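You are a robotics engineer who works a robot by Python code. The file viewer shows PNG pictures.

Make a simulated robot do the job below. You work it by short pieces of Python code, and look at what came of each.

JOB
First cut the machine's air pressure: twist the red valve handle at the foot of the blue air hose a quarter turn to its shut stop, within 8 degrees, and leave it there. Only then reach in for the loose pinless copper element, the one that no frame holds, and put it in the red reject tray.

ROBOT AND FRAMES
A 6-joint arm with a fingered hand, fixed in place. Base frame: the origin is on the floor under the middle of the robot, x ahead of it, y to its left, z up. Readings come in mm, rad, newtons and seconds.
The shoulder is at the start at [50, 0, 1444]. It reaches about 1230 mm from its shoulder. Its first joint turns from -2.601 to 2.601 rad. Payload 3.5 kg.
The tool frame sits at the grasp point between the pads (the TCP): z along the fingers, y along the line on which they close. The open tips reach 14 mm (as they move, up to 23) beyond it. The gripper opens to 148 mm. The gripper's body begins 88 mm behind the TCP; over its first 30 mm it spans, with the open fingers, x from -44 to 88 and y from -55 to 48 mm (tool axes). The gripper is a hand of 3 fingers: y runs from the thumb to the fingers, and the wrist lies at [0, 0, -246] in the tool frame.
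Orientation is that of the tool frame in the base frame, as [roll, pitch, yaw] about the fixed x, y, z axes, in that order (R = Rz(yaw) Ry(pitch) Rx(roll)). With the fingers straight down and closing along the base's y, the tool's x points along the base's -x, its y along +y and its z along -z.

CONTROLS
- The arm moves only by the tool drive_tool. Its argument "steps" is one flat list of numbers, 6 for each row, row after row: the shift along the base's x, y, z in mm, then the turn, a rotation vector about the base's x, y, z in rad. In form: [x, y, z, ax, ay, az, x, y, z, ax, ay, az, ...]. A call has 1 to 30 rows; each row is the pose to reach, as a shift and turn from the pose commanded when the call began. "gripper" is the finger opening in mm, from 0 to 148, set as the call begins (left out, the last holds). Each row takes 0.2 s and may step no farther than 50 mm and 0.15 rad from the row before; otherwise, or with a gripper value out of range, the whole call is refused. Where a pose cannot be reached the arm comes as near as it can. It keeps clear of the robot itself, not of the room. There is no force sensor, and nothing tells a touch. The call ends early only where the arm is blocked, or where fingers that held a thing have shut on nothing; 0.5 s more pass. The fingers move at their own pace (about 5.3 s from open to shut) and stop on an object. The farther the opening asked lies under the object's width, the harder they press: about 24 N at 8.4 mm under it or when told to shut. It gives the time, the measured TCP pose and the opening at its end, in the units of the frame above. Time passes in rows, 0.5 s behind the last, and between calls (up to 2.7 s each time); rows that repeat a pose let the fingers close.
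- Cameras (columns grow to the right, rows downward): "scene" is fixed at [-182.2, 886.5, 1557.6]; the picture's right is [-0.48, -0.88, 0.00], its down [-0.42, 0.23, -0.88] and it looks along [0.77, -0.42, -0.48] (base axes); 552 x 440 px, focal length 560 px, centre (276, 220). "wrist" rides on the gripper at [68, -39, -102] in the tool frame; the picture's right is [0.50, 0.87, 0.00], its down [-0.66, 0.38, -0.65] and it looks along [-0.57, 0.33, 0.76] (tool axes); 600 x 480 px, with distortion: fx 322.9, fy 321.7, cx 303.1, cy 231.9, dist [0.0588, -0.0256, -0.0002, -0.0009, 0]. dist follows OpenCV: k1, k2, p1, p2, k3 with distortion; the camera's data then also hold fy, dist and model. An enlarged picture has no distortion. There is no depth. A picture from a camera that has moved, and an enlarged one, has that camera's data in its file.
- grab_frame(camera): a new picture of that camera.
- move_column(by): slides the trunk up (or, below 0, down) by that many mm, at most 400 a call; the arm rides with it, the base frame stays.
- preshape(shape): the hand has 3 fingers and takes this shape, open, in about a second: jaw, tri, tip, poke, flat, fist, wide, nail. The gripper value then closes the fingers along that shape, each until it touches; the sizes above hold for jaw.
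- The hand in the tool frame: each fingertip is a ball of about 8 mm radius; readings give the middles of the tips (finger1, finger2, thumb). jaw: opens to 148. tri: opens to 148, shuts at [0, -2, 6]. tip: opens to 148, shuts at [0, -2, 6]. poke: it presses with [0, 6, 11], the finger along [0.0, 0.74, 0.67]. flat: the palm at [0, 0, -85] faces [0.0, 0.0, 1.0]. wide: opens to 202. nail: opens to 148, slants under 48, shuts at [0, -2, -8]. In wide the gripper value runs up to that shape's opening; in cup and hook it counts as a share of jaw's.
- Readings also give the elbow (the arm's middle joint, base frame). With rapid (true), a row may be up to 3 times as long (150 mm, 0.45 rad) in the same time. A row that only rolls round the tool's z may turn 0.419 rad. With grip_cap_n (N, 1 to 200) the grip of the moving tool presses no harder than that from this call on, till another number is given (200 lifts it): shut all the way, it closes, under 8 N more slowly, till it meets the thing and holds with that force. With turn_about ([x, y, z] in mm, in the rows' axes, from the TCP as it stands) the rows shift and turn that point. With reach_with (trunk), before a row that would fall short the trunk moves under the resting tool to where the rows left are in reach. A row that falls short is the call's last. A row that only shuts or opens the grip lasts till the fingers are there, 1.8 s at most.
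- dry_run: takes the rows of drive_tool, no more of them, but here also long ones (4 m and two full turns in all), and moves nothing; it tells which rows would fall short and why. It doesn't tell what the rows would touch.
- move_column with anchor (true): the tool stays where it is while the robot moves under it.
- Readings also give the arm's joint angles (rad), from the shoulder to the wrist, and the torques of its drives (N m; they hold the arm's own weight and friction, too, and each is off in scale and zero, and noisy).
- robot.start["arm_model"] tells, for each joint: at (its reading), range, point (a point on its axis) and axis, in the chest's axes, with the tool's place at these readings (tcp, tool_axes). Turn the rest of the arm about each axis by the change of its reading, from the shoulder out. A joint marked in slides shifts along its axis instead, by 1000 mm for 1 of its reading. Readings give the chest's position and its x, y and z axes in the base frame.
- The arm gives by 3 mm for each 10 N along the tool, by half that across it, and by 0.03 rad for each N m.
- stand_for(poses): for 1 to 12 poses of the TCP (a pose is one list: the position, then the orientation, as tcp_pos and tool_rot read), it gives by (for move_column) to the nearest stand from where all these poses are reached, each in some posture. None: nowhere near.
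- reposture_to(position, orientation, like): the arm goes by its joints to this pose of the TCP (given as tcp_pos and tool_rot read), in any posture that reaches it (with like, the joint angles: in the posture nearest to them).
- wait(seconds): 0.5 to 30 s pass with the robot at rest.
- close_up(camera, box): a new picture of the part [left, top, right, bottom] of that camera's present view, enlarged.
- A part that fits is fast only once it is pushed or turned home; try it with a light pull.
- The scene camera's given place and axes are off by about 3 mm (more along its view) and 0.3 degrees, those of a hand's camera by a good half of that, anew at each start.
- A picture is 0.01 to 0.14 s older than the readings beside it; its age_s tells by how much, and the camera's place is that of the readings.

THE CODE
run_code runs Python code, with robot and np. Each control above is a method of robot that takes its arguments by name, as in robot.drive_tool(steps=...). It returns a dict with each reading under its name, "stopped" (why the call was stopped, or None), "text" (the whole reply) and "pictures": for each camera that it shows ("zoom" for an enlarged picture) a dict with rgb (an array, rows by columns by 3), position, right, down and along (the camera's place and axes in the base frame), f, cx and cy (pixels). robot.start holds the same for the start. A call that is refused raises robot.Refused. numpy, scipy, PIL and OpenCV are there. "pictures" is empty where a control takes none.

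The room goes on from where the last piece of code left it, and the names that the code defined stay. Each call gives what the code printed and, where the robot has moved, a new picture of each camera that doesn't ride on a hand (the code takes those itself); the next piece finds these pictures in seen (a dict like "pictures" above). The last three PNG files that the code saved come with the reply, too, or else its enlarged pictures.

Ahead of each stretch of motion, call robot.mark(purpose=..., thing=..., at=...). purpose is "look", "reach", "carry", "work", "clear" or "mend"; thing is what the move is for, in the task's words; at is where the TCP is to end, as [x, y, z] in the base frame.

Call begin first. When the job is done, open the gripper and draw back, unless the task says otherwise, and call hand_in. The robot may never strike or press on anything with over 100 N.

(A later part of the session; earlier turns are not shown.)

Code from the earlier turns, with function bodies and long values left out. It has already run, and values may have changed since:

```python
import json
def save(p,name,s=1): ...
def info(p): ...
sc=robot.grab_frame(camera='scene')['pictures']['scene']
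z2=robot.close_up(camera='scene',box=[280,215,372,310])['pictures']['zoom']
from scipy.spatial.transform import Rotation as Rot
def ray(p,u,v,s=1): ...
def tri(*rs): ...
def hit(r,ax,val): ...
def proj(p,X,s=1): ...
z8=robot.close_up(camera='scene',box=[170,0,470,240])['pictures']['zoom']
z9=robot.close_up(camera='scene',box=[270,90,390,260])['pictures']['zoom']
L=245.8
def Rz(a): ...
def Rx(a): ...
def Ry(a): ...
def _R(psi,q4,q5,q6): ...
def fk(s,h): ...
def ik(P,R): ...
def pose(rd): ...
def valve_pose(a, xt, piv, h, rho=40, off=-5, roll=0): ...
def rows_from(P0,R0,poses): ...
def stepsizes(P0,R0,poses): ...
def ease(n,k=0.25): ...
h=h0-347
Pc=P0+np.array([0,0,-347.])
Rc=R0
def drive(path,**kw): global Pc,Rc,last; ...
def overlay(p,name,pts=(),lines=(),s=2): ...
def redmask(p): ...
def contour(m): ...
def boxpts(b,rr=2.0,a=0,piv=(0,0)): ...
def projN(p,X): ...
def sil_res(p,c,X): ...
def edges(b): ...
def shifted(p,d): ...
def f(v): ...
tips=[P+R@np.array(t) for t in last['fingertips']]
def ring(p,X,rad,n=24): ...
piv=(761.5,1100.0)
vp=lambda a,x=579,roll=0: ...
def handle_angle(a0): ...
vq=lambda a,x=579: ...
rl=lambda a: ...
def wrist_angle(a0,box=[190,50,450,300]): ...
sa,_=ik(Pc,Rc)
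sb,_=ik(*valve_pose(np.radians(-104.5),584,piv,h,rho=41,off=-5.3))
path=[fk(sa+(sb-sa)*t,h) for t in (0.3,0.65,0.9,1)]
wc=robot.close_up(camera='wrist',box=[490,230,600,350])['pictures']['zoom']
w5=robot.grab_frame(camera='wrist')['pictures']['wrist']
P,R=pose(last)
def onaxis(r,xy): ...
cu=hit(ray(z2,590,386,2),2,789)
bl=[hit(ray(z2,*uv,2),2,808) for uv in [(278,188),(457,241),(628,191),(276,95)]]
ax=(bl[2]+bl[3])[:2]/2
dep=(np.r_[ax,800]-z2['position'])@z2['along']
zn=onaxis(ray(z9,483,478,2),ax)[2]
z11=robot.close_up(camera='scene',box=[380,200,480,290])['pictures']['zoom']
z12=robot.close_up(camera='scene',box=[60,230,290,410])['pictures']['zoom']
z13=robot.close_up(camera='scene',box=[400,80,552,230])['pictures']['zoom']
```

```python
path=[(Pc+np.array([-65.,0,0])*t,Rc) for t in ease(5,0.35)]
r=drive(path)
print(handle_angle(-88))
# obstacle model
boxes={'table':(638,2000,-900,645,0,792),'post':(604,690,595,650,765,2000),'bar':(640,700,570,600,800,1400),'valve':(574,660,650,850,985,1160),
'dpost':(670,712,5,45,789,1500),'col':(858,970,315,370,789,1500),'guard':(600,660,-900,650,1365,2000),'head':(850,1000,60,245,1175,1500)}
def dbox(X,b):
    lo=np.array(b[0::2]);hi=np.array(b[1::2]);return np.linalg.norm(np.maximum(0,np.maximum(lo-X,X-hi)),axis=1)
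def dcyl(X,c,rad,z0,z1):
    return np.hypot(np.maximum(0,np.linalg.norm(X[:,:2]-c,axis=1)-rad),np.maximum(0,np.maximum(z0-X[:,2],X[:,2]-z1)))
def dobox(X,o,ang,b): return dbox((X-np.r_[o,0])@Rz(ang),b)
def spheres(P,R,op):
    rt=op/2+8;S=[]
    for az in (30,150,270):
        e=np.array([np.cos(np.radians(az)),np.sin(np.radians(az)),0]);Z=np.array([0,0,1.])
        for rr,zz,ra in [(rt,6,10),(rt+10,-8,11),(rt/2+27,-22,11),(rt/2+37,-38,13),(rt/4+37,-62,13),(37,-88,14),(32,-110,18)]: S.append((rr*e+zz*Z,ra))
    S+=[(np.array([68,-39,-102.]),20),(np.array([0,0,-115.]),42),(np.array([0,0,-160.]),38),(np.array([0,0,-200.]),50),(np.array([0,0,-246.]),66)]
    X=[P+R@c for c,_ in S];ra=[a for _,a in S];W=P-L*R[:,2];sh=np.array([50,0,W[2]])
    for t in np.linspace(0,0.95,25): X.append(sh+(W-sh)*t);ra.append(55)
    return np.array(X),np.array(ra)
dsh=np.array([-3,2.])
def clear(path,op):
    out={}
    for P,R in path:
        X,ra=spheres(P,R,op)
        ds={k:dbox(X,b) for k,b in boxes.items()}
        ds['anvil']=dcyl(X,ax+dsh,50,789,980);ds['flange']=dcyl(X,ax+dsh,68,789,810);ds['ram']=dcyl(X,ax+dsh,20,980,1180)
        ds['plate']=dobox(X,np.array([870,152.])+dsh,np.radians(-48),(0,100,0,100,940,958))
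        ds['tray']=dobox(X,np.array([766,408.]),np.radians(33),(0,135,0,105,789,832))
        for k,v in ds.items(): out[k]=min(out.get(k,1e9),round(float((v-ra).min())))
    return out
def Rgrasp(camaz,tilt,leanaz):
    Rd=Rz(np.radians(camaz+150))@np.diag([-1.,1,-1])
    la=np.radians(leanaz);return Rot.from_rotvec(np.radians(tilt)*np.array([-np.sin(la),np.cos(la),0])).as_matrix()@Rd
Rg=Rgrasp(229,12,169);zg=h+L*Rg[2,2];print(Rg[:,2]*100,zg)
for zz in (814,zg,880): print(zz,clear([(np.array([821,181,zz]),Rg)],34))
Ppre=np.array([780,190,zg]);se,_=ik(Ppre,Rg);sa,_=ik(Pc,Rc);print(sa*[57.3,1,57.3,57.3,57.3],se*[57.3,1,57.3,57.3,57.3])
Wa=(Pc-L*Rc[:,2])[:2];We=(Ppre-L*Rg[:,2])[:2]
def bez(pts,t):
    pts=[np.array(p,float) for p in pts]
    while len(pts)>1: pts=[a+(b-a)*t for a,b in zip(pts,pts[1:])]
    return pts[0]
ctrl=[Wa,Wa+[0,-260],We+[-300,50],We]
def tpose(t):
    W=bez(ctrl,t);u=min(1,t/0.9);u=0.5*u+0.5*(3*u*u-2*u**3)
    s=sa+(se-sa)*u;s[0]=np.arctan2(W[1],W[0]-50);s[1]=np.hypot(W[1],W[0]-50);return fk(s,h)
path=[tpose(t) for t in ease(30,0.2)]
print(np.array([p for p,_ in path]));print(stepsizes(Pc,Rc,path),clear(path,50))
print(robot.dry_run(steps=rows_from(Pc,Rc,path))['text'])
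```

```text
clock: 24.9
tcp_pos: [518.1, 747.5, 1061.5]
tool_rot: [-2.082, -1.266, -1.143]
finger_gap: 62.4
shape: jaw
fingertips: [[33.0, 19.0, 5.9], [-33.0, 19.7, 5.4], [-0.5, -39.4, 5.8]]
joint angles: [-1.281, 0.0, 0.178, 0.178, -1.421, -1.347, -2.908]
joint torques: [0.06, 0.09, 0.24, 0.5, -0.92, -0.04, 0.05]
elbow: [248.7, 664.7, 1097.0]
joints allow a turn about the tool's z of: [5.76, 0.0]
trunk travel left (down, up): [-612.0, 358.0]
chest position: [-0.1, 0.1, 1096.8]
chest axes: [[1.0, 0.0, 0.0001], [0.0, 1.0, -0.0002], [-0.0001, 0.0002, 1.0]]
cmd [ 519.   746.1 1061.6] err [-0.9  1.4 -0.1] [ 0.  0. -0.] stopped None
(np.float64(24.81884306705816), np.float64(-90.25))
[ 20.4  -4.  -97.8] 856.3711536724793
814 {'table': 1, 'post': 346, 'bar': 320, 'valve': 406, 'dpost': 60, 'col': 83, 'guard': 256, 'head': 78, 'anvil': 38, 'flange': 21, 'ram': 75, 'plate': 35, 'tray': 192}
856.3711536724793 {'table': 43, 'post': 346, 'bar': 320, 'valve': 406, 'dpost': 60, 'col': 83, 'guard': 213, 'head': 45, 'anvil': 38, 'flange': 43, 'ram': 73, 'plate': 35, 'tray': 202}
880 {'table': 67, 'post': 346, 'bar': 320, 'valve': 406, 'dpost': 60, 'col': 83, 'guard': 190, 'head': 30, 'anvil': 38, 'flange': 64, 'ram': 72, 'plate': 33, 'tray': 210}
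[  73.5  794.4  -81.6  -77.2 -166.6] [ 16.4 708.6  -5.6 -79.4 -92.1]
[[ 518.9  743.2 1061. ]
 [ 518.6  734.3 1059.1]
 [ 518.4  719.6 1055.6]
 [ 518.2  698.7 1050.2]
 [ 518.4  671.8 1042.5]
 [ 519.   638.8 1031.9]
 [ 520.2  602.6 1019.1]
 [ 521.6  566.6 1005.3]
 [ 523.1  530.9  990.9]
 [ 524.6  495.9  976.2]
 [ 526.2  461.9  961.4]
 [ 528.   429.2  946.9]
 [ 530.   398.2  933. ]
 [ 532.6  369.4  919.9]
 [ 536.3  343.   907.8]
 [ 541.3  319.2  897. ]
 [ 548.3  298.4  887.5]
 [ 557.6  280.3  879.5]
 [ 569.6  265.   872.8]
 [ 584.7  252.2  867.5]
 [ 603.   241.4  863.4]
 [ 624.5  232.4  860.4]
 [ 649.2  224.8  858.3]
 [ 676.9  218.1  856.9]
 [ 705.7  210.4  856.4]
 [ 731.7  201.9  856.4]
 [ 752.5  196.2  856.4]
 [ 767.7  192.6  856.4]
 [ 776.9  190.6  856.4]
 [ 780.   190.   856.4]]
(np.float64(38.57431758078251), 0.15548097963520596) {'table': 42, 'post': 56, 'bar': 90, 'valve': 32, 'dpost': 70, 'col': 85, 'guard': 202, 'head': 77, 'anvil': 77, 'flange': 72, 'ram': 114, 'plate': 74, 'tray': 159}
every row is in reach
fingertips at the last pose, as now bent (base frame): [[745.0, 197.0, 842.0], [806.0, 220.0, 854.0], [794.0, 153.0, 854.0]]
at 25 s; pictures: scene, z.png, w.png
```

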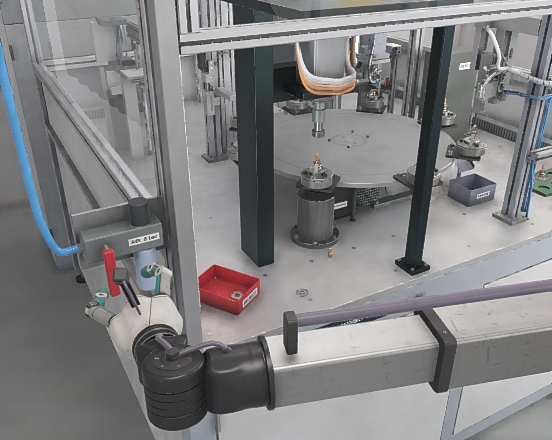

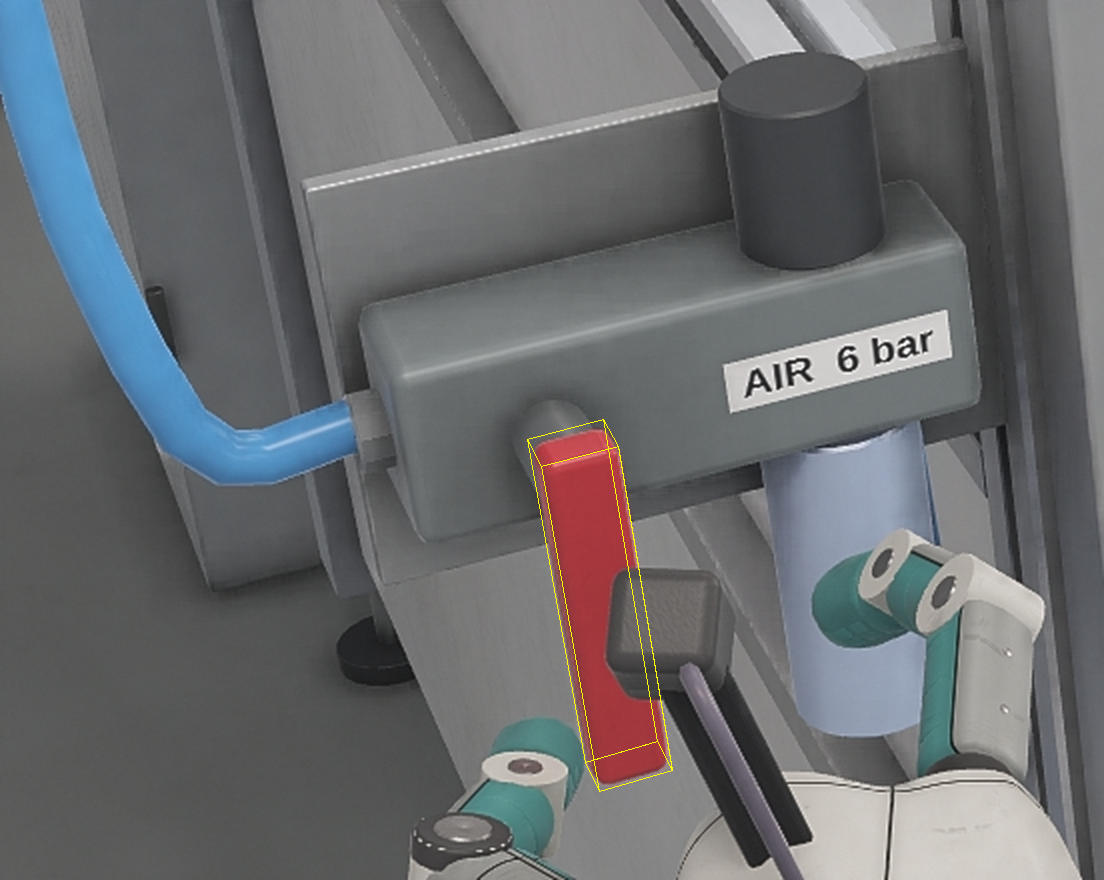

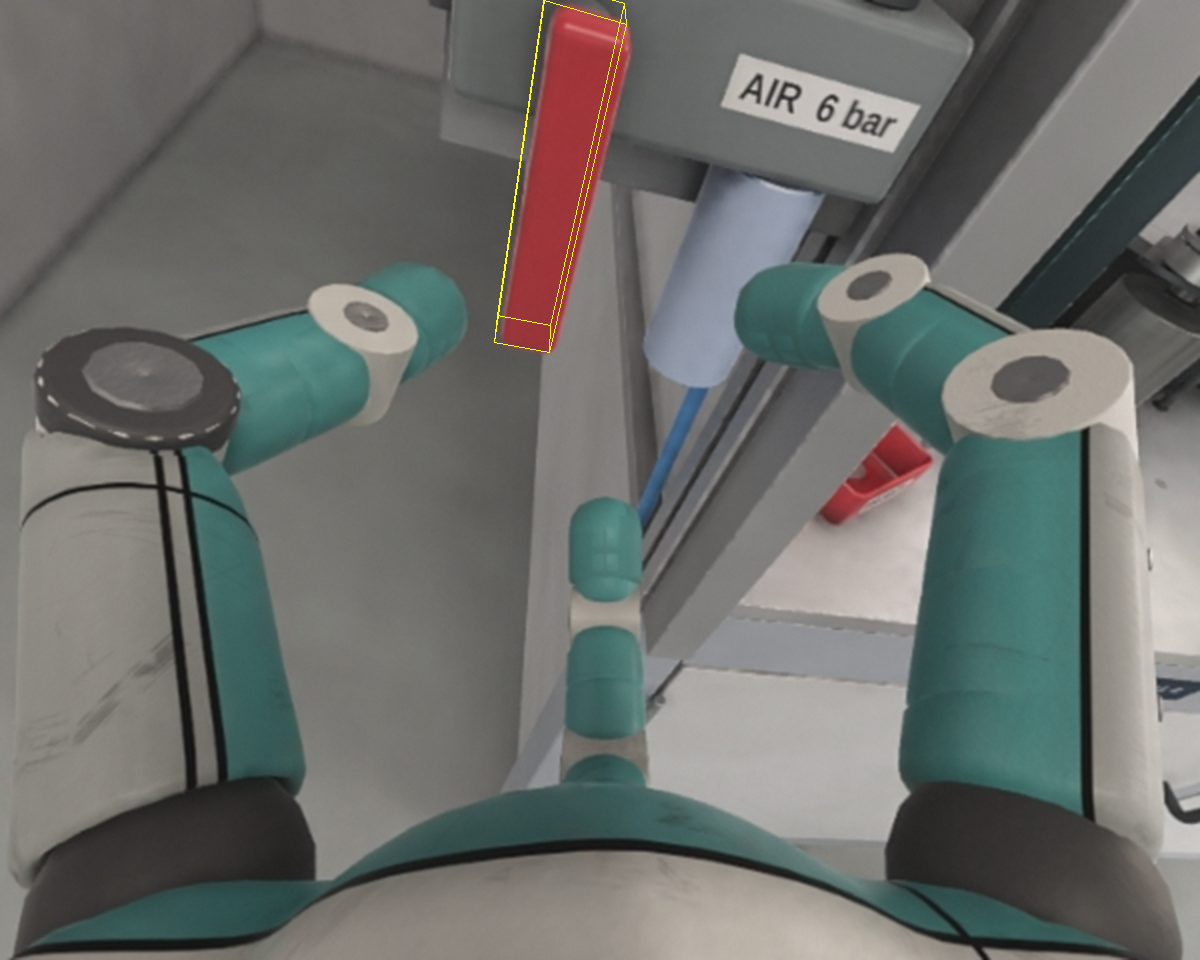

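```python
wnow=robot.grab_frame(camera='wrist')['pictures']['wrist'];Pn,Rn=pose(last)
def incur(X,P,R): return Pn+Rn@(R.T@(np.array(X)-P))
for back in (0,10,20,30,42,60):
    Pq=np.array([821,181,zg])+back*np.array([-0.98,0.2,0])
    print(back,[proj(wnow,incur([821,181,z],Pq,Rg),2) for z in (791,818)])
for op in (34,44):
    rt=op/2+8;print(op,[proj(wnow,Pn+Rn@np.array([rt*np.cos(a),rt*np.sin(a),6]),2) for a in np.radians([30,150,270])])
```

```text
0 [array([647.4, 259.8]), array([631.3, 317.8])]
10 [array([614.9, 273.8]), array([595.6, 331.5])]
20 [array([584.1, 287. ]), array([562. , 344.4])]
30 [array([554.9, 299.4]), array([530.3, 356.5])]
42 [array([521.8, 313.5]), array([494.5, 370.1])]
60 [array([475.5, 333. ]), array([444.8, 388.9])]
34 [array([713.9, 357. ]), array([601.5, 498.1]), array([487.1, 356.4])]
44 [array([738.5, 345.5]), array([601.6, 513.4]), array([462.4, 344.8])]
at 25 s; pictures: none, as the robot has not moved
```

```python
Ppre=np.array([801,185,zg]);se,_=ik(Ppre,Rg);We=(Ppre-L*Rg[:,2])[:2]
ctrl=[Wa,Wa+[0,-260],We+[-300,50],We]
def tpose(t):
    W=bez(ctrl,t);u=min(1,t/0.95);u=0.5*u+0.5*(3*u*u-2*u**3)
    s=sa+(se-sa)*u;s[0]=np.arctan2(W[1],W[0]-50);s[1]=np.hypot(W[1],W[0]-50);return fk(s,h)
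path=[tpose(t) for t in ease(30,0.2)]
ss=stepsizes(Pc,Rc,path);cl=clear(path,50);print(ss,cl)
assert min(cl.values())>25 and ss[1]<0.15
robot.mark(purpose='reach',thing='loose pinless copper element',at=[821,181,815])
r=drive(path,gripper=40)
w6=robot.grab_frame(camera='wrist')['pictures']['wrist'];save(w6,'w.png',2)
wk=robot.close_up(camera='wrist',box=[230,105,355,205])['pictures']['zoom'];save(wk,'wk.png',2)
zs=robot.close_up(camera='scene',box=[280,190,390,278])['pictures']['zoom']
P,R=pose(last);tips=[P+R@np.array(t) for t in last['fingertips']]
overlay(zs,'z.png',pts=tips,lines=sum([ring(zs,t,8) for t in tips],[]))
```

```text
(np.float64(39.022654105097466), 0.15102126372495095) {'table': 42, 'post': 53, 'bar': 85, 'valve': 31, 'dpost': 67, 'col': 80, 'guard': 202, 'head': 60, 'anvil': 56, 'flange': 56, 'ram': 93, 'plate': 55, 'tray': 163}
Traceback (most recent call last):
  File "code20", line 9, in <module>
    assert min(cl.values())>25 and ss[1]<0.15
           ^^^^^^^^^^^^^^^^^^^^^^^^^^^^^^^^^^
AssertionError
at 25 s; pictures: none, as the robot has not moved
```

```python
def tpose(t):
    W=bez(ctrl,t);u=min(1,t/0.95);u=0.62*u+0.38*(3*u*u-2*u**3)
    s=sa+(se-sa)*u;s[0]=np.arctan2(W[1],W[0]-50);s[1]=np.hypot(W[1],W[0]-50);return fk(s,h)
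path=[tpose(t) for t in ease(30,0.2)]
ss=stepsizes(Pc,Rc,path);cl=clear(path,50);print(ss,cl)
assert min(cl.values())>25 and ss[1]<0.15
robot.mark(purpose='reach',thing='loose pinless copper element',at=[821,181,815])
r=drive(path,gripper=40)
w6=robot.grab_frame(camera='wrist')['pictures']['wrist'];save(w6,'w.png',2)
wk=robot.close_up(camera='wrist',box=[230,105,355,205])['pictures']['zoom'];save(wk,'wk.png',2)
zs=robot.close_up(camera='scene',box=[280,190,390,278])['pictures']['zoom']
P,R=pose(last);tips=[P+R@np.array(t) for t in last['fingertips']]
overlay(zs,'z.png',pts=tips,lines=sum([ring(zs,t,8) for t in tips],[]))
```

```text
(np.float64(38.83756515172122), 0.14645955259357402) {'table': 42, 'post': 54, 'bar': 86, 'valve': 32, 'dpost': 67, 'col': 80, 'guard': 202, 'head': 60, 'anvil': 56, 'flange': 56, 'ram': 93, 'plate': 55, 'tray': 164}
clock: 30.3
tcp_pos: [691.0, 203.6, 859.0]
tool_rot: [-2.925, 0.159, -2.593]
finger_gap: 40.2
shape: jaw
fingertips: [[24.5, 13.9, 6.3], [-24.0, 14.3, 5.9], [0.0, -28.4, 5.4]]
joint angles: [-0.374, 0.0, 0.093, 0.093, -0.188, -1.381, -1.71]
joint torques: [-0.41, 0.09, -0.48, -0.24, -0.28, 0.26, -0.02]
elbow: [539.9, 192.2, 1096.7]
out of reach, approached as far as the arm can: row 24 (row 24: the arm can't take that pose from this posture; short by 9.0 mm and 0.035 rad)
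joints allow a turn about the tool's z of: [4.712, -1.222]
trunk travel left (down, up): [-612.0, 358.0]
chest position: [-1.1, -0.2, 1096.2]
chest axes: [[1.0, 0.0, 0.0], [0.0, 1.0, -0.0001], [0.0, 0.0001, 1.0]]
cmd [801.  185.  856.4] err [-110.    18.6    2.6] [-0.1 -0.   0.2] stopped None
at 30 s; pictures: scene, w.png, wk.png, z.png
```

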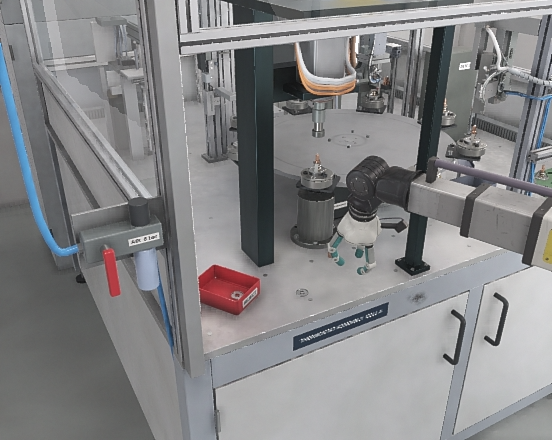

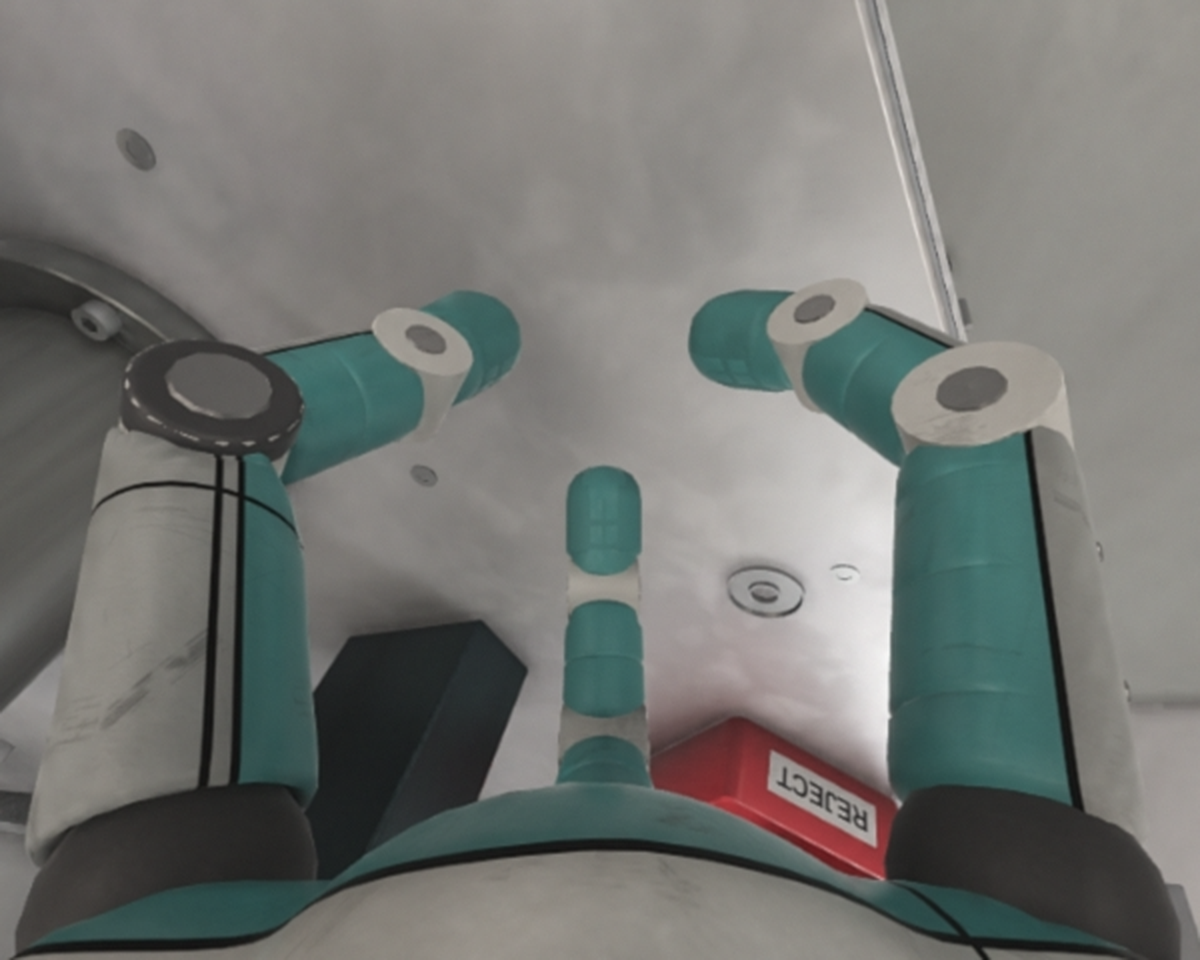

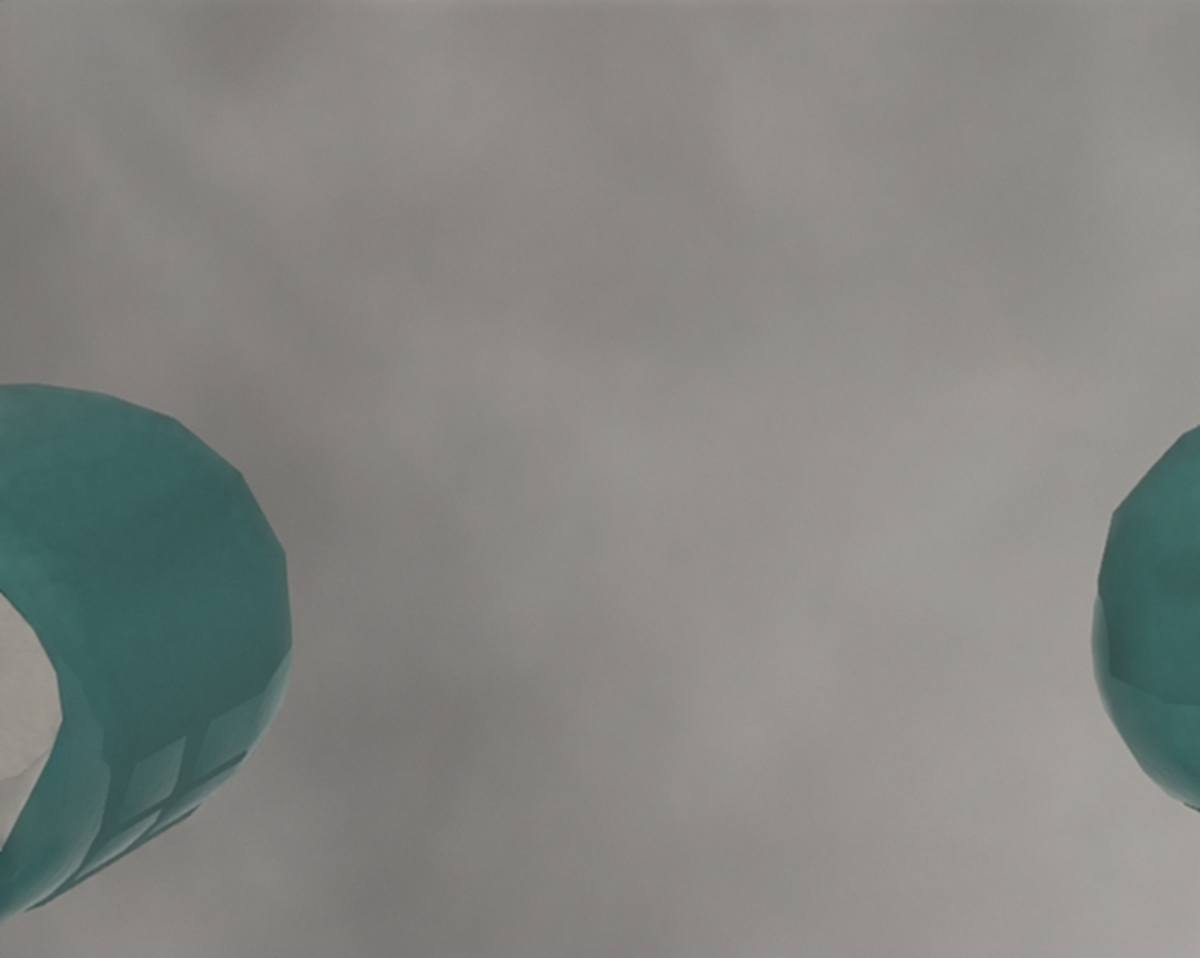

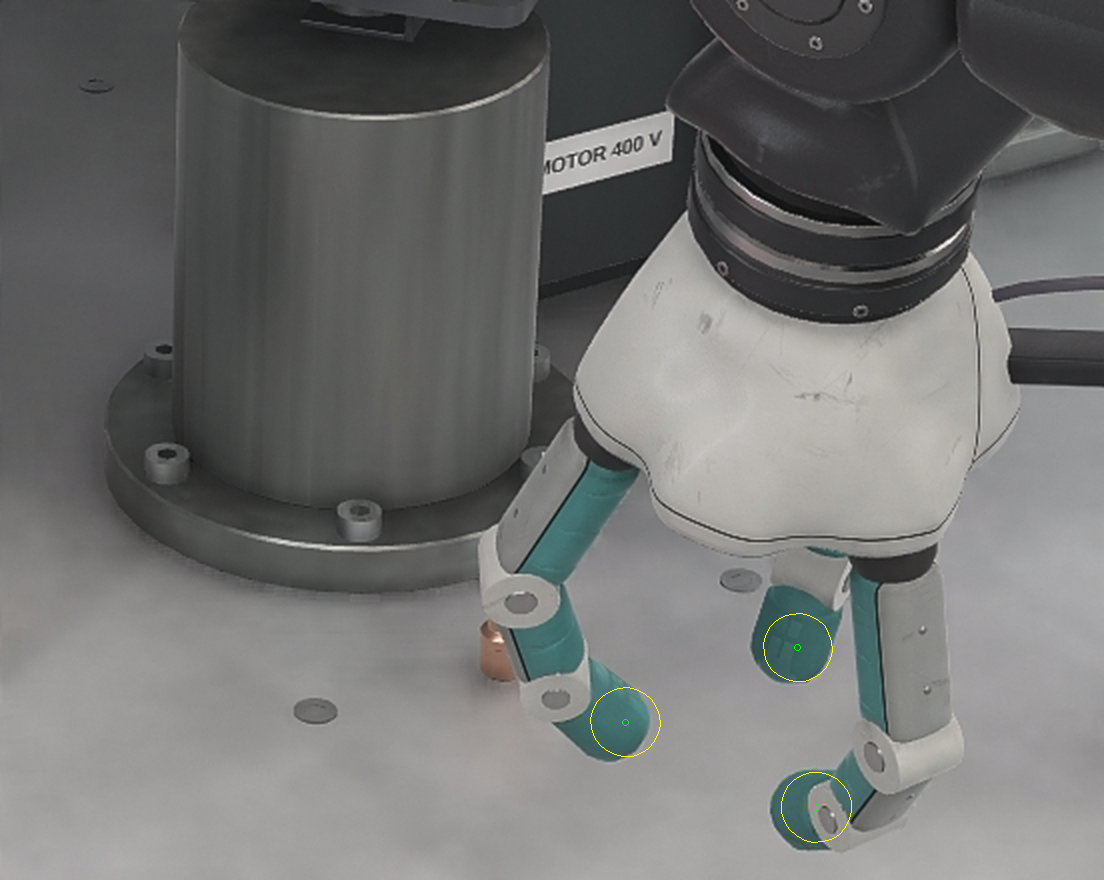

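```python
import re
np.set_printoptions(precision=2,suppress=True)
def drytips(st):
    t=robot.dry_run(steps=[float(v) for v in st])['text']
    return np.array(json.loads(re.search(r'\(base frame\): (\[\[.*\]\])',t).group(1))),t
def cmdpose(n=8):
    T=np.mean([drytips([k/n,k/n,k/n,0,0,0])[0]-k/n for k in range(n)],0)
    t=np.array(last['fingertips']);Rr,_=Rot.align_vectors(T-T.mean(0),t-t.mean(0));Rr=Rr.as_matrix()
    return T.mean(0)-Rr@t.mean(0),Rr
Pk,Rk=cmdpose(16);print('cmd',Pk,ik(Pk,Rk));print('row24',path[23][0],ik(*path[23]));print('meas',pose(last)[0],ik(*pose(last)))
for dz in (-4,-3,-2,-1.5,-1,-0.5,0,0.5,1,2,3):
    print(dz,robot.dry_run(steps=rows_from(Pk,Rk,[(Ppre+[0,0,dz],Rg)]))['text'][:150].replace('\n',' | '))
print('screw a',tri(ray(z2,810,305,2),ray(w6,136,149,2)))
print('screw b',tri(ray(z2,416,426,2),ray(w6,424,475,2)))
print('screw c',tri(ray(z2,407,781,2),ray(w6,844,573,2)))
```

```text
cmd [693.49 203.57 856.63] (array([  0.37, 629.04,  -0.17,  -1.39,  -1.71]), np.float64(1094.8843197666802))
row24 [701.8  201.07 858.81] (array([  0.36, 634.7 ,  -0.17,  -1.38,  -1.69]), np.float64(1096.7998339328487))
meas [691.  203.6 859. ] (array([  0.38, 624.47,  -0.19,  -1.38,  -1.71]), np.float64(1096.0289203954383))
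-4 would fall short: row 1 (row 1: the arm can't take that pose from this posture; short by 25.0 mm and 0.052 rad; no clear posture reaches the last pose
-3 every row is in reach | fingertips at the last pose, as now bent (base frame): [[775.0, 190.0, 841.0], [820.0, 206.0, 850.0], [811.0, 158.0, 851.0]]
-2 every row is in reach | fingertips at the last pose, as now bent (base frame): [[775.0, 190.0, 842.0], [820.0, 206.0, 851.0], [811.0, 158.0, 852.0]]
-1.5 every row is in reach | fingertips at the last pose, as now bent (base frame): [[775.0, 190.0, 843.0], [820.0, 206.0, 852.0], [811.0, 158.0, 852.0]]
-1 every row is in reach | fingertips at the last pose, as now bent (base frame): [[775.0, 190.0, 843.0], [820.0, 206.0, 852.0], [811.0, 158.0, 853.0]]
-0.5 every row is in reach | fingertips at the last pose, as now bent (base frame): [[775.0, 190.0, 844.0], [820.0, 206.0, 853.0], [811.0, 158.0, 853.0]]
0 every row is in reach | fingertips at the last pose, as now bent (base frame): [[775.0, 190.0, 844.0], [820.0, 206.0, 853.0], [811.0, 158.0, 854.0]]
0.5 every row is in reach | fingertips at the last pose, as now bent (base frame): [[775.0, 190.0, 845.0], [820.0, 206.0, 854.0], [811.0, 158.0, 854.0]]
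1 every row is in reach | fingertips at the last pose, as now bent (base frame): [[775.0, 190.0, 845.0], [820.0, 206.0, 854.0], [811.0, 158.0, 855.0]]
2 would fall short: row 1 (row 1: the arm can't take that pose from this posture; short by 25.0 mm and 0.052 rad; no clear posture reaches the last pose
3 would fall short: row 1 (row 1: the arm can't take that pose from this posture; short by 61.0 mm and 0.122 rad; no clear posture reaches the last pose
screw a (array([818.56, 109.55, 797.7 ]), [0.7, 0.7])
screw b (array([819.06, 239.68, 796.74]), [0.7, 0.7])
screw c (array([683.56, 325.84, 796.56]), [0.8, 0.8])
at 30 s; pictures: scene
```

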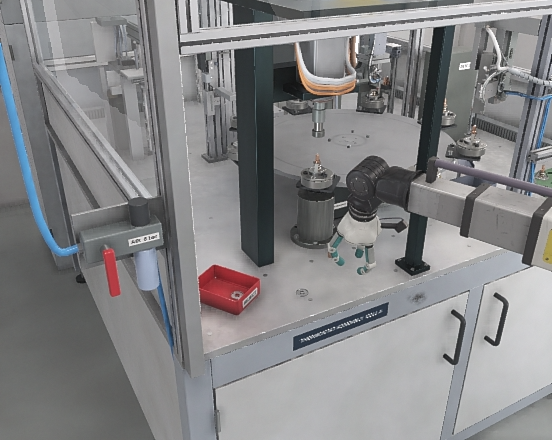

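```python
zt=796.3
cu=hit(ray(z2,590,386,2),2,zt);print(cu)
Pc=Pk.copy();Rc=pose(last)[1]
def ok(poses): return robot.dry_run(steps=rows_from(Pc,Rc,poses))['text'].startswith('every')
def zwin(P,R):
    g=[dz for dz in np.arange(-6,6.01,0.25) if ok([(P+[0,0,dz],R)])];return (g[0],g[-1]) if g else None
Pt=np.array([cu[0],cu[1],zg])-6*Rg[:,2]*[1,1,0]
wa_,wb_=zwin(Pc,Rc),zwin(Pt,Rg);print(wa_,wb_)
Pt[2]+=np.mean(wb_)
sa,ha=ik(Pc+[0,0,np.mean(wa_)],Rc);sb,hb_=ik(Pt,Rg);print(ha,hb_)
path=[fk(sa+(sb-sa)*t,ha+(hb_-ha)*t) for t in ease(8,0.35)]
print(np.array([p for p,_ in path]),stepsizes(Pc,Rc,path))
dsh=np.array([-10,7.]);boxes['table']=(628,2000,-900,645,0,797);boxes['dpost']=(662,705,12,52,789,1500)
cl=clear(path,40);print(cl,ok(path))
assert ok(path) and min(cl.values())>20
robot.mark(purpose='reach',thing='loose pinless copper element',at=[float(Pt[0]),float(Pt[1]),821])
r=drive(path)
w7=robot.grab_frame(camera='wrist')['pictures']['wrist'];save(w7,'w.png',2)
wk=robot.close_up(camera='wrist',box=[245,105,370,205])['pictures']['zoom'];overlay(wk,'wk.png',pts=[cu,cu+[0,0,27]])
zs=robot.close_up(camera='scene',box=[280,190,390,278])['pictures']['zoom']
P,R=pose(last);tips=[P+R@np.array(t) for t in last['fingertips']]
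overlay(zs,'z.png',pts=tips,lines=sum([ring(zs,t,8) for t in tips],[]))
```

```text
[815.31 186.02 796.3 ]
(np.float64(-2.5), np.float64(3.5)) (np.float64(-4.0), np.float64(1.0))
1094.1554603756665 1095.2998339328487
[[697.54 203.36 857.01]
 [709.74 202.55 856.69]
 [730.2  200.68 856.2 ]
 [753.27 197.79 855.73]
 [776.5  194.05 855.34]
 [797.35 190.   855.05]
 [809.9  187.23 854.91]
 [814.09 186.26 854.87]] (np.float64(23.52973555262007), 0.041993608040187556)
{'table': 36, 'post': 301, 'bar': 276, 'valve': 356, 'dpost': 57, 'col': 77, 'guard': 204, 'head': 51, 'anvil': 38, 'flange': 42, 'ram': 73, 'plate': 35, 'tray': 161} True
clock: 32.4
tcp_pos: [813.0, 185.8, 856.7]
tool_rot: [-3.041, 0.179, -2.801]
finger_gap: 40.2
shape: jaw
fingertips: [[24.5, 13.9, 6.3], [-24.0, 14.3, 5.9], [0.0, -28.4, 5.4]]
joint angles: [-0.265, 0.0, 0.15, 0.15, -0.089, -1.384, -1.628]
joint torques: [-0.27, 0.1, -0.15, -0.03, -0.17, 0.27, 0.0]
elbow: [669.1, 166.7, 1095.0]
joints allow a turn about the tool's z of: [4.538, -1.396]
trunk travel left (down, up): [-612.0, 358.0]
chest position: [-1.1, -0.2, 1096.3]
chest axes: [[1.0, 0.0, 0.0], [0.0, 1.0, -0.0001], [0.0, 0.0001, 1.0]]
cmd [814.09 186.26 854.87] err [-1.09 -0.46  1.83] [0. 0. 0.] stopped None
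at 32 s; pictures: scene, w.png, wk.png, z.png
```

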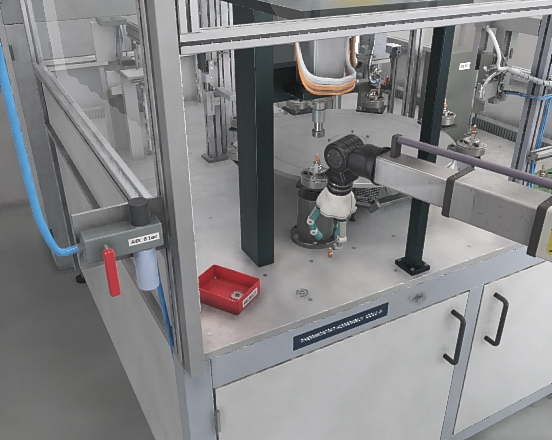

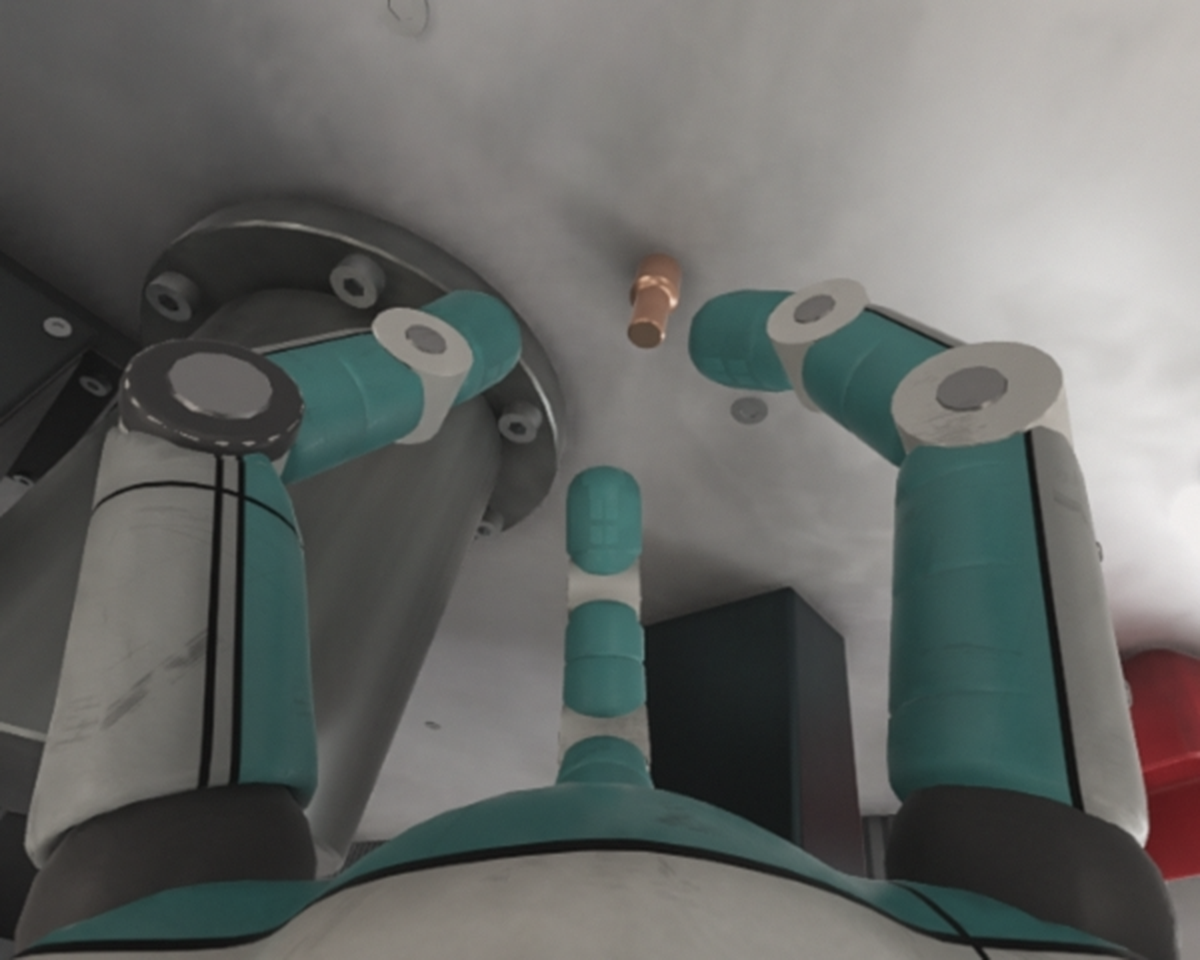

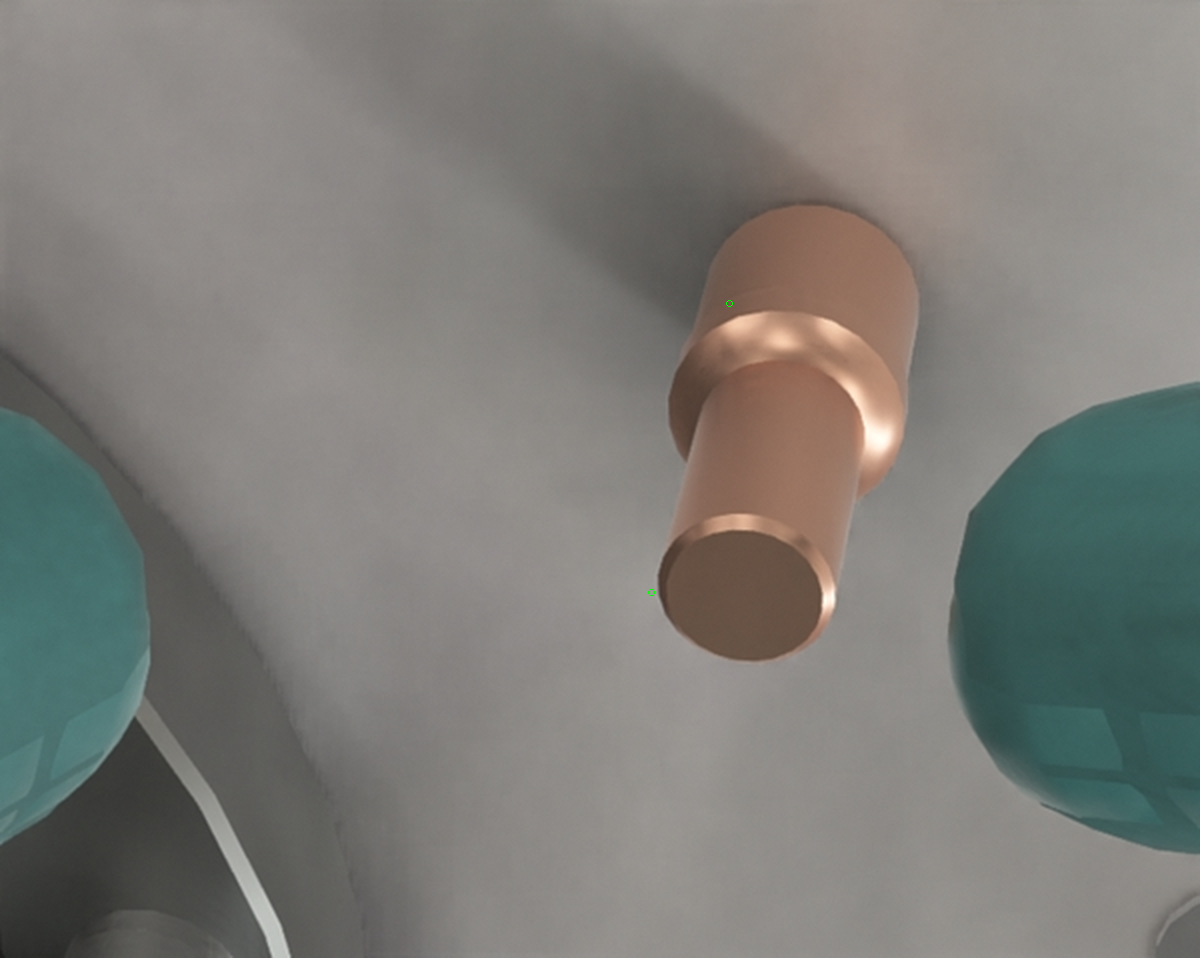

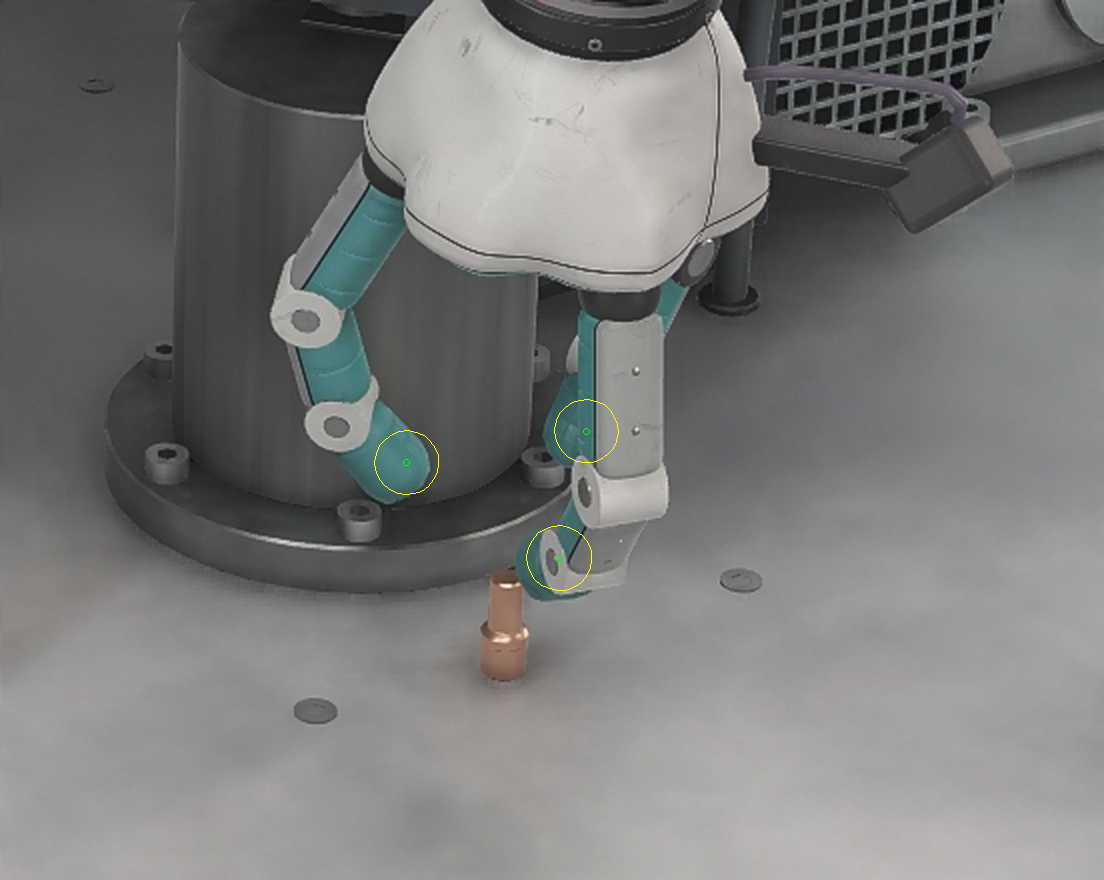

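```python
wk1=wk
z2s=shifted(z2,3.0*z2['right'])
print('top',tri(ray(z2,594,303,2),ray(wk,745,594,2)),tri(ray(z2s,594,303,2),ray(wk,745,594,2)))
print('base',tri(ray(z2s,590,386,2),ray(wk,812,297,2)))
print('screw b wrist only',tri(ray(w6,424,475,2),ray(w7,749,410,2)),tri(ray(z2s,416,426,2),ray(w7,749,410,2)))
print('screw a wrist only',tri(ray(w6,136,149,2),ray(w7,406,8,2)))
print('bolt wrist only',tri(ray(w6,89,324,2),ray(w7,352,286,2)),tri(ray(z2s,628,191,2),ray(w7,352,286,2)))
X=tri(ray(z2s,594,303,2),ray(wk,745,594,2))[0]
print('dia',177/2*((X-wk['position'])@wk['along'])/wk['f'])
print(np.mean(tips,0),tips)
```

```text
top (array([811.32, 188.32, 825.17]), [0.7, 0.7]) (array([809.43, 186.93, 826.65]), [0.3, 0.3])
base (array([809.46, 186.76, 799.96]), [0.3, 0.3])
screw b wrist only (array([816.69, 238.89, 797.96]), [0.3, 0.3]) (array([816.2 , 238.42, 798.92]), [0.1, 0.1])
screw a wrist only (array([815.84, 110.63, 799.14]), [0.7, 0.7])
bolt wrist only (array([866.47, 138.43, 818.02]), [0.0, 0.0]) (array([864.5 , 138.33, 820.14]), [0.0, 0.0])
dia 8.342878566266636
[814.04 185.47 850.93] [array([787.15, 190.64, 844.8 ]), array([831.93, 206.98, 853.78]), array([823.04, 158.81, 854.22])]
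at 32 s; pictures: none, as the robot has not moved
```

```python
def column(by):
    global Pc,last
    r=robot.move_column(by=by);Pc=Pc+[0,0,by];last=r;print(r['text']);return r
r=column(-32)
cu=np.array([810,187.3,799.2])
wk=robot.close_up(camera='wrist',box=[245,150,370,250])['pictures']['zoom']
P,R=pose(last);tips=[P+R@np.array(t) for t in last['fingertips']]
overlay(wk,'wk.png',pts=[cu,cu+[0,0,27]],lines=sum([ring(wk,t,8) for t in tips],[])+ring(wk,np.mean(tips,0),0.5))
zs=shifted(robot.close_up(camera='scene',box=[285,205,377,279])['pictures']['zoom'],3.0*z2['right'])
overlay(zs,'z.png',pts=tips,lines=sum([ring(zs,t,8) for t in tips],[])+ring(zs,np.mean(tips,0),0.5))
print(np.mean(tips,0))
```

```text
clock: 33.4
tcp_pos: [813.1, 185.4, 823.9]
tool_rot: [-3.038, 0.183, -2.799]
finger_gap: 40.2
shape: jaw
fingertips: [[24.5, 13.9, 6.3], [-24.0, 14.3, 5.9], [0.0, -28.4, 5.4]]
joint angles: [-0.267, 0.0, 0.15, 0.15, -0.091, -1.384, -1.628]
joint torques: [-0.22, 0.1, -0.09, 0.4, -0.08, 0.13, 0.0]
elbow: [668.2, 167.6, 1063.2]
trunk travel left (down, up): [-580.0, 390.0]
chest position: [0.3, 0.0, 1065.6]
chest axes: [[1.0, 0.0, 0.0], [0.0, 1.0, -0.0001], [0.0, 0.0001, 1.0]]
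[814.17 185.07 818.14]
at 33 s; pictures: scene, wk.png, z.png
```

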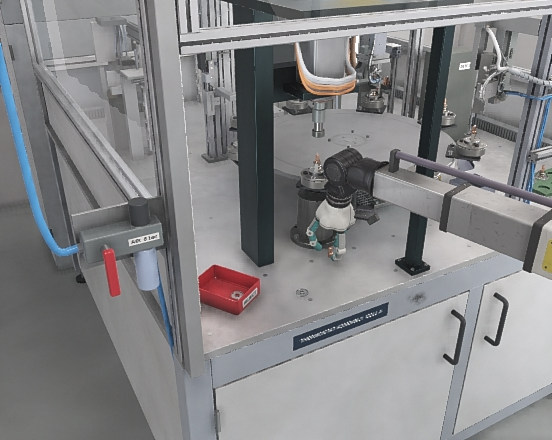

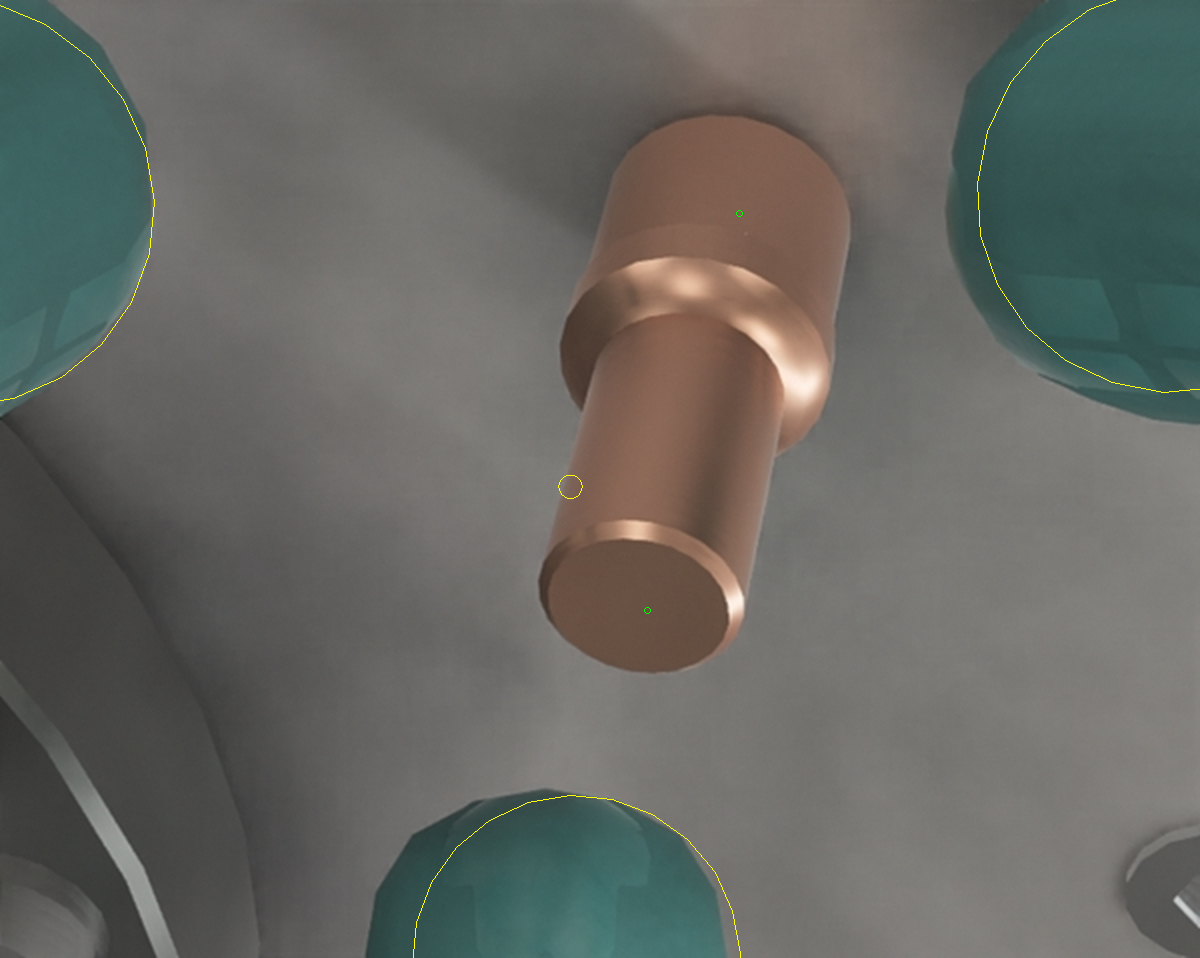

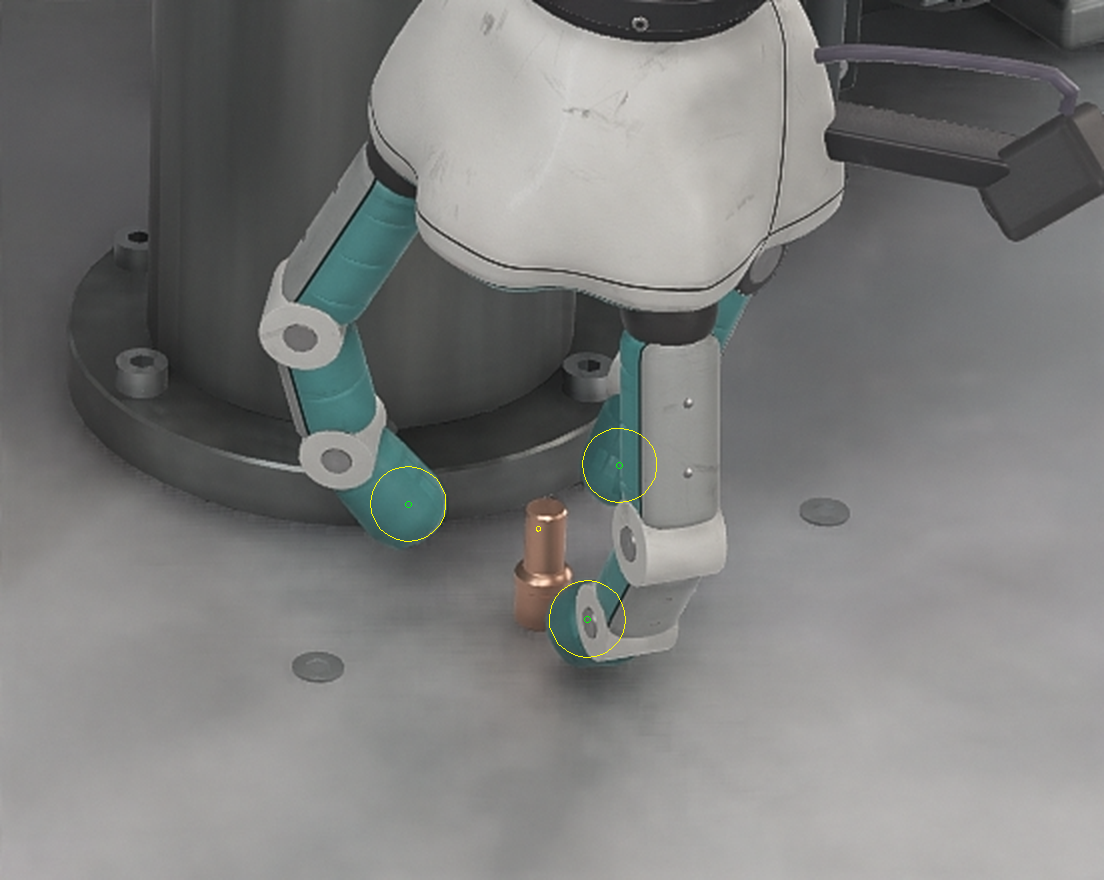

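```python
Pt=Pc+[-4.9,1.9,0];zw=zwin(Pt,Rc);print(zw)
path=[(Pc+(Pt-Pc)*t,Rc) for t in (0.4,0.8,1)]
assert ok(path)
r=drive(path,gripper=17,grip_cap_n=8)
def views():
    global wk,zs,tips
    wk=robot.close_up(camera='wrist',box=[235,140,375,252])['pictures']['zoom']
    P,R=pose(last);tips=[P+R@np.array(t) for t in last['fingertips']]
    overlay(wk,'wk.png',lines=sum([ring(wk,t,8) for t in tips],[])+ring(wk,np.mean(tips,0),0.5))
    u,v=proj(sc,P);zs=shifted(robot.close_up(camera='scene',box=[int(u)-46,int(v)-40,int(u)+46,int(v)+34])['pictures']['zoom'],3.0*z2['right'])
    overlay(zs,'z.png',pts=tips,lines=ring(zs,np.mean(tips,0),0.5));print(np.mean(tips,0))
views()
```

```text
(np.float64(-2.5), np.float64(2.25))
clock: 34.9
tcp_pos: [808.1, 186.9, 824.6]
tool_rot: [-3.038, 0.183, -2.799]
finger_gap: 15.7
shape: jaw
fingertips: [[14.3, 8.4, 5.8], [-14.2, 8.0, 6.3], [0.3, -17.1, 6.6]]
joint angles: [-0.271, 0.0, 0.148, 0.148, -0.091, -1.384, -1.625]
joint torques: [0.08, 0.1, 0.0, 0.13, -0.09, 0.18, 0.0]
elbow: [659.8, 169.7, 1063.3]
joints allow a turn about the tool's z of: [4.538, -1.396]
trunk travel left (down, up): [-580.0, 390.0]
chest position: [0.3, 0.0, 1065.6]
chest axes: [[1.0, 0.0, 0.0], [0.0, 1.0, -0.0001], [0.0, 0.0001, 1.0]]
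cmd [809.19 188.16 822.87] err [-1.09 -1.26  1.73] [ 0. -0.  0.] stopped None
[809.33 186.41 818.5 ]
at 35 s; pictures: scene, wk.png, z.png
```

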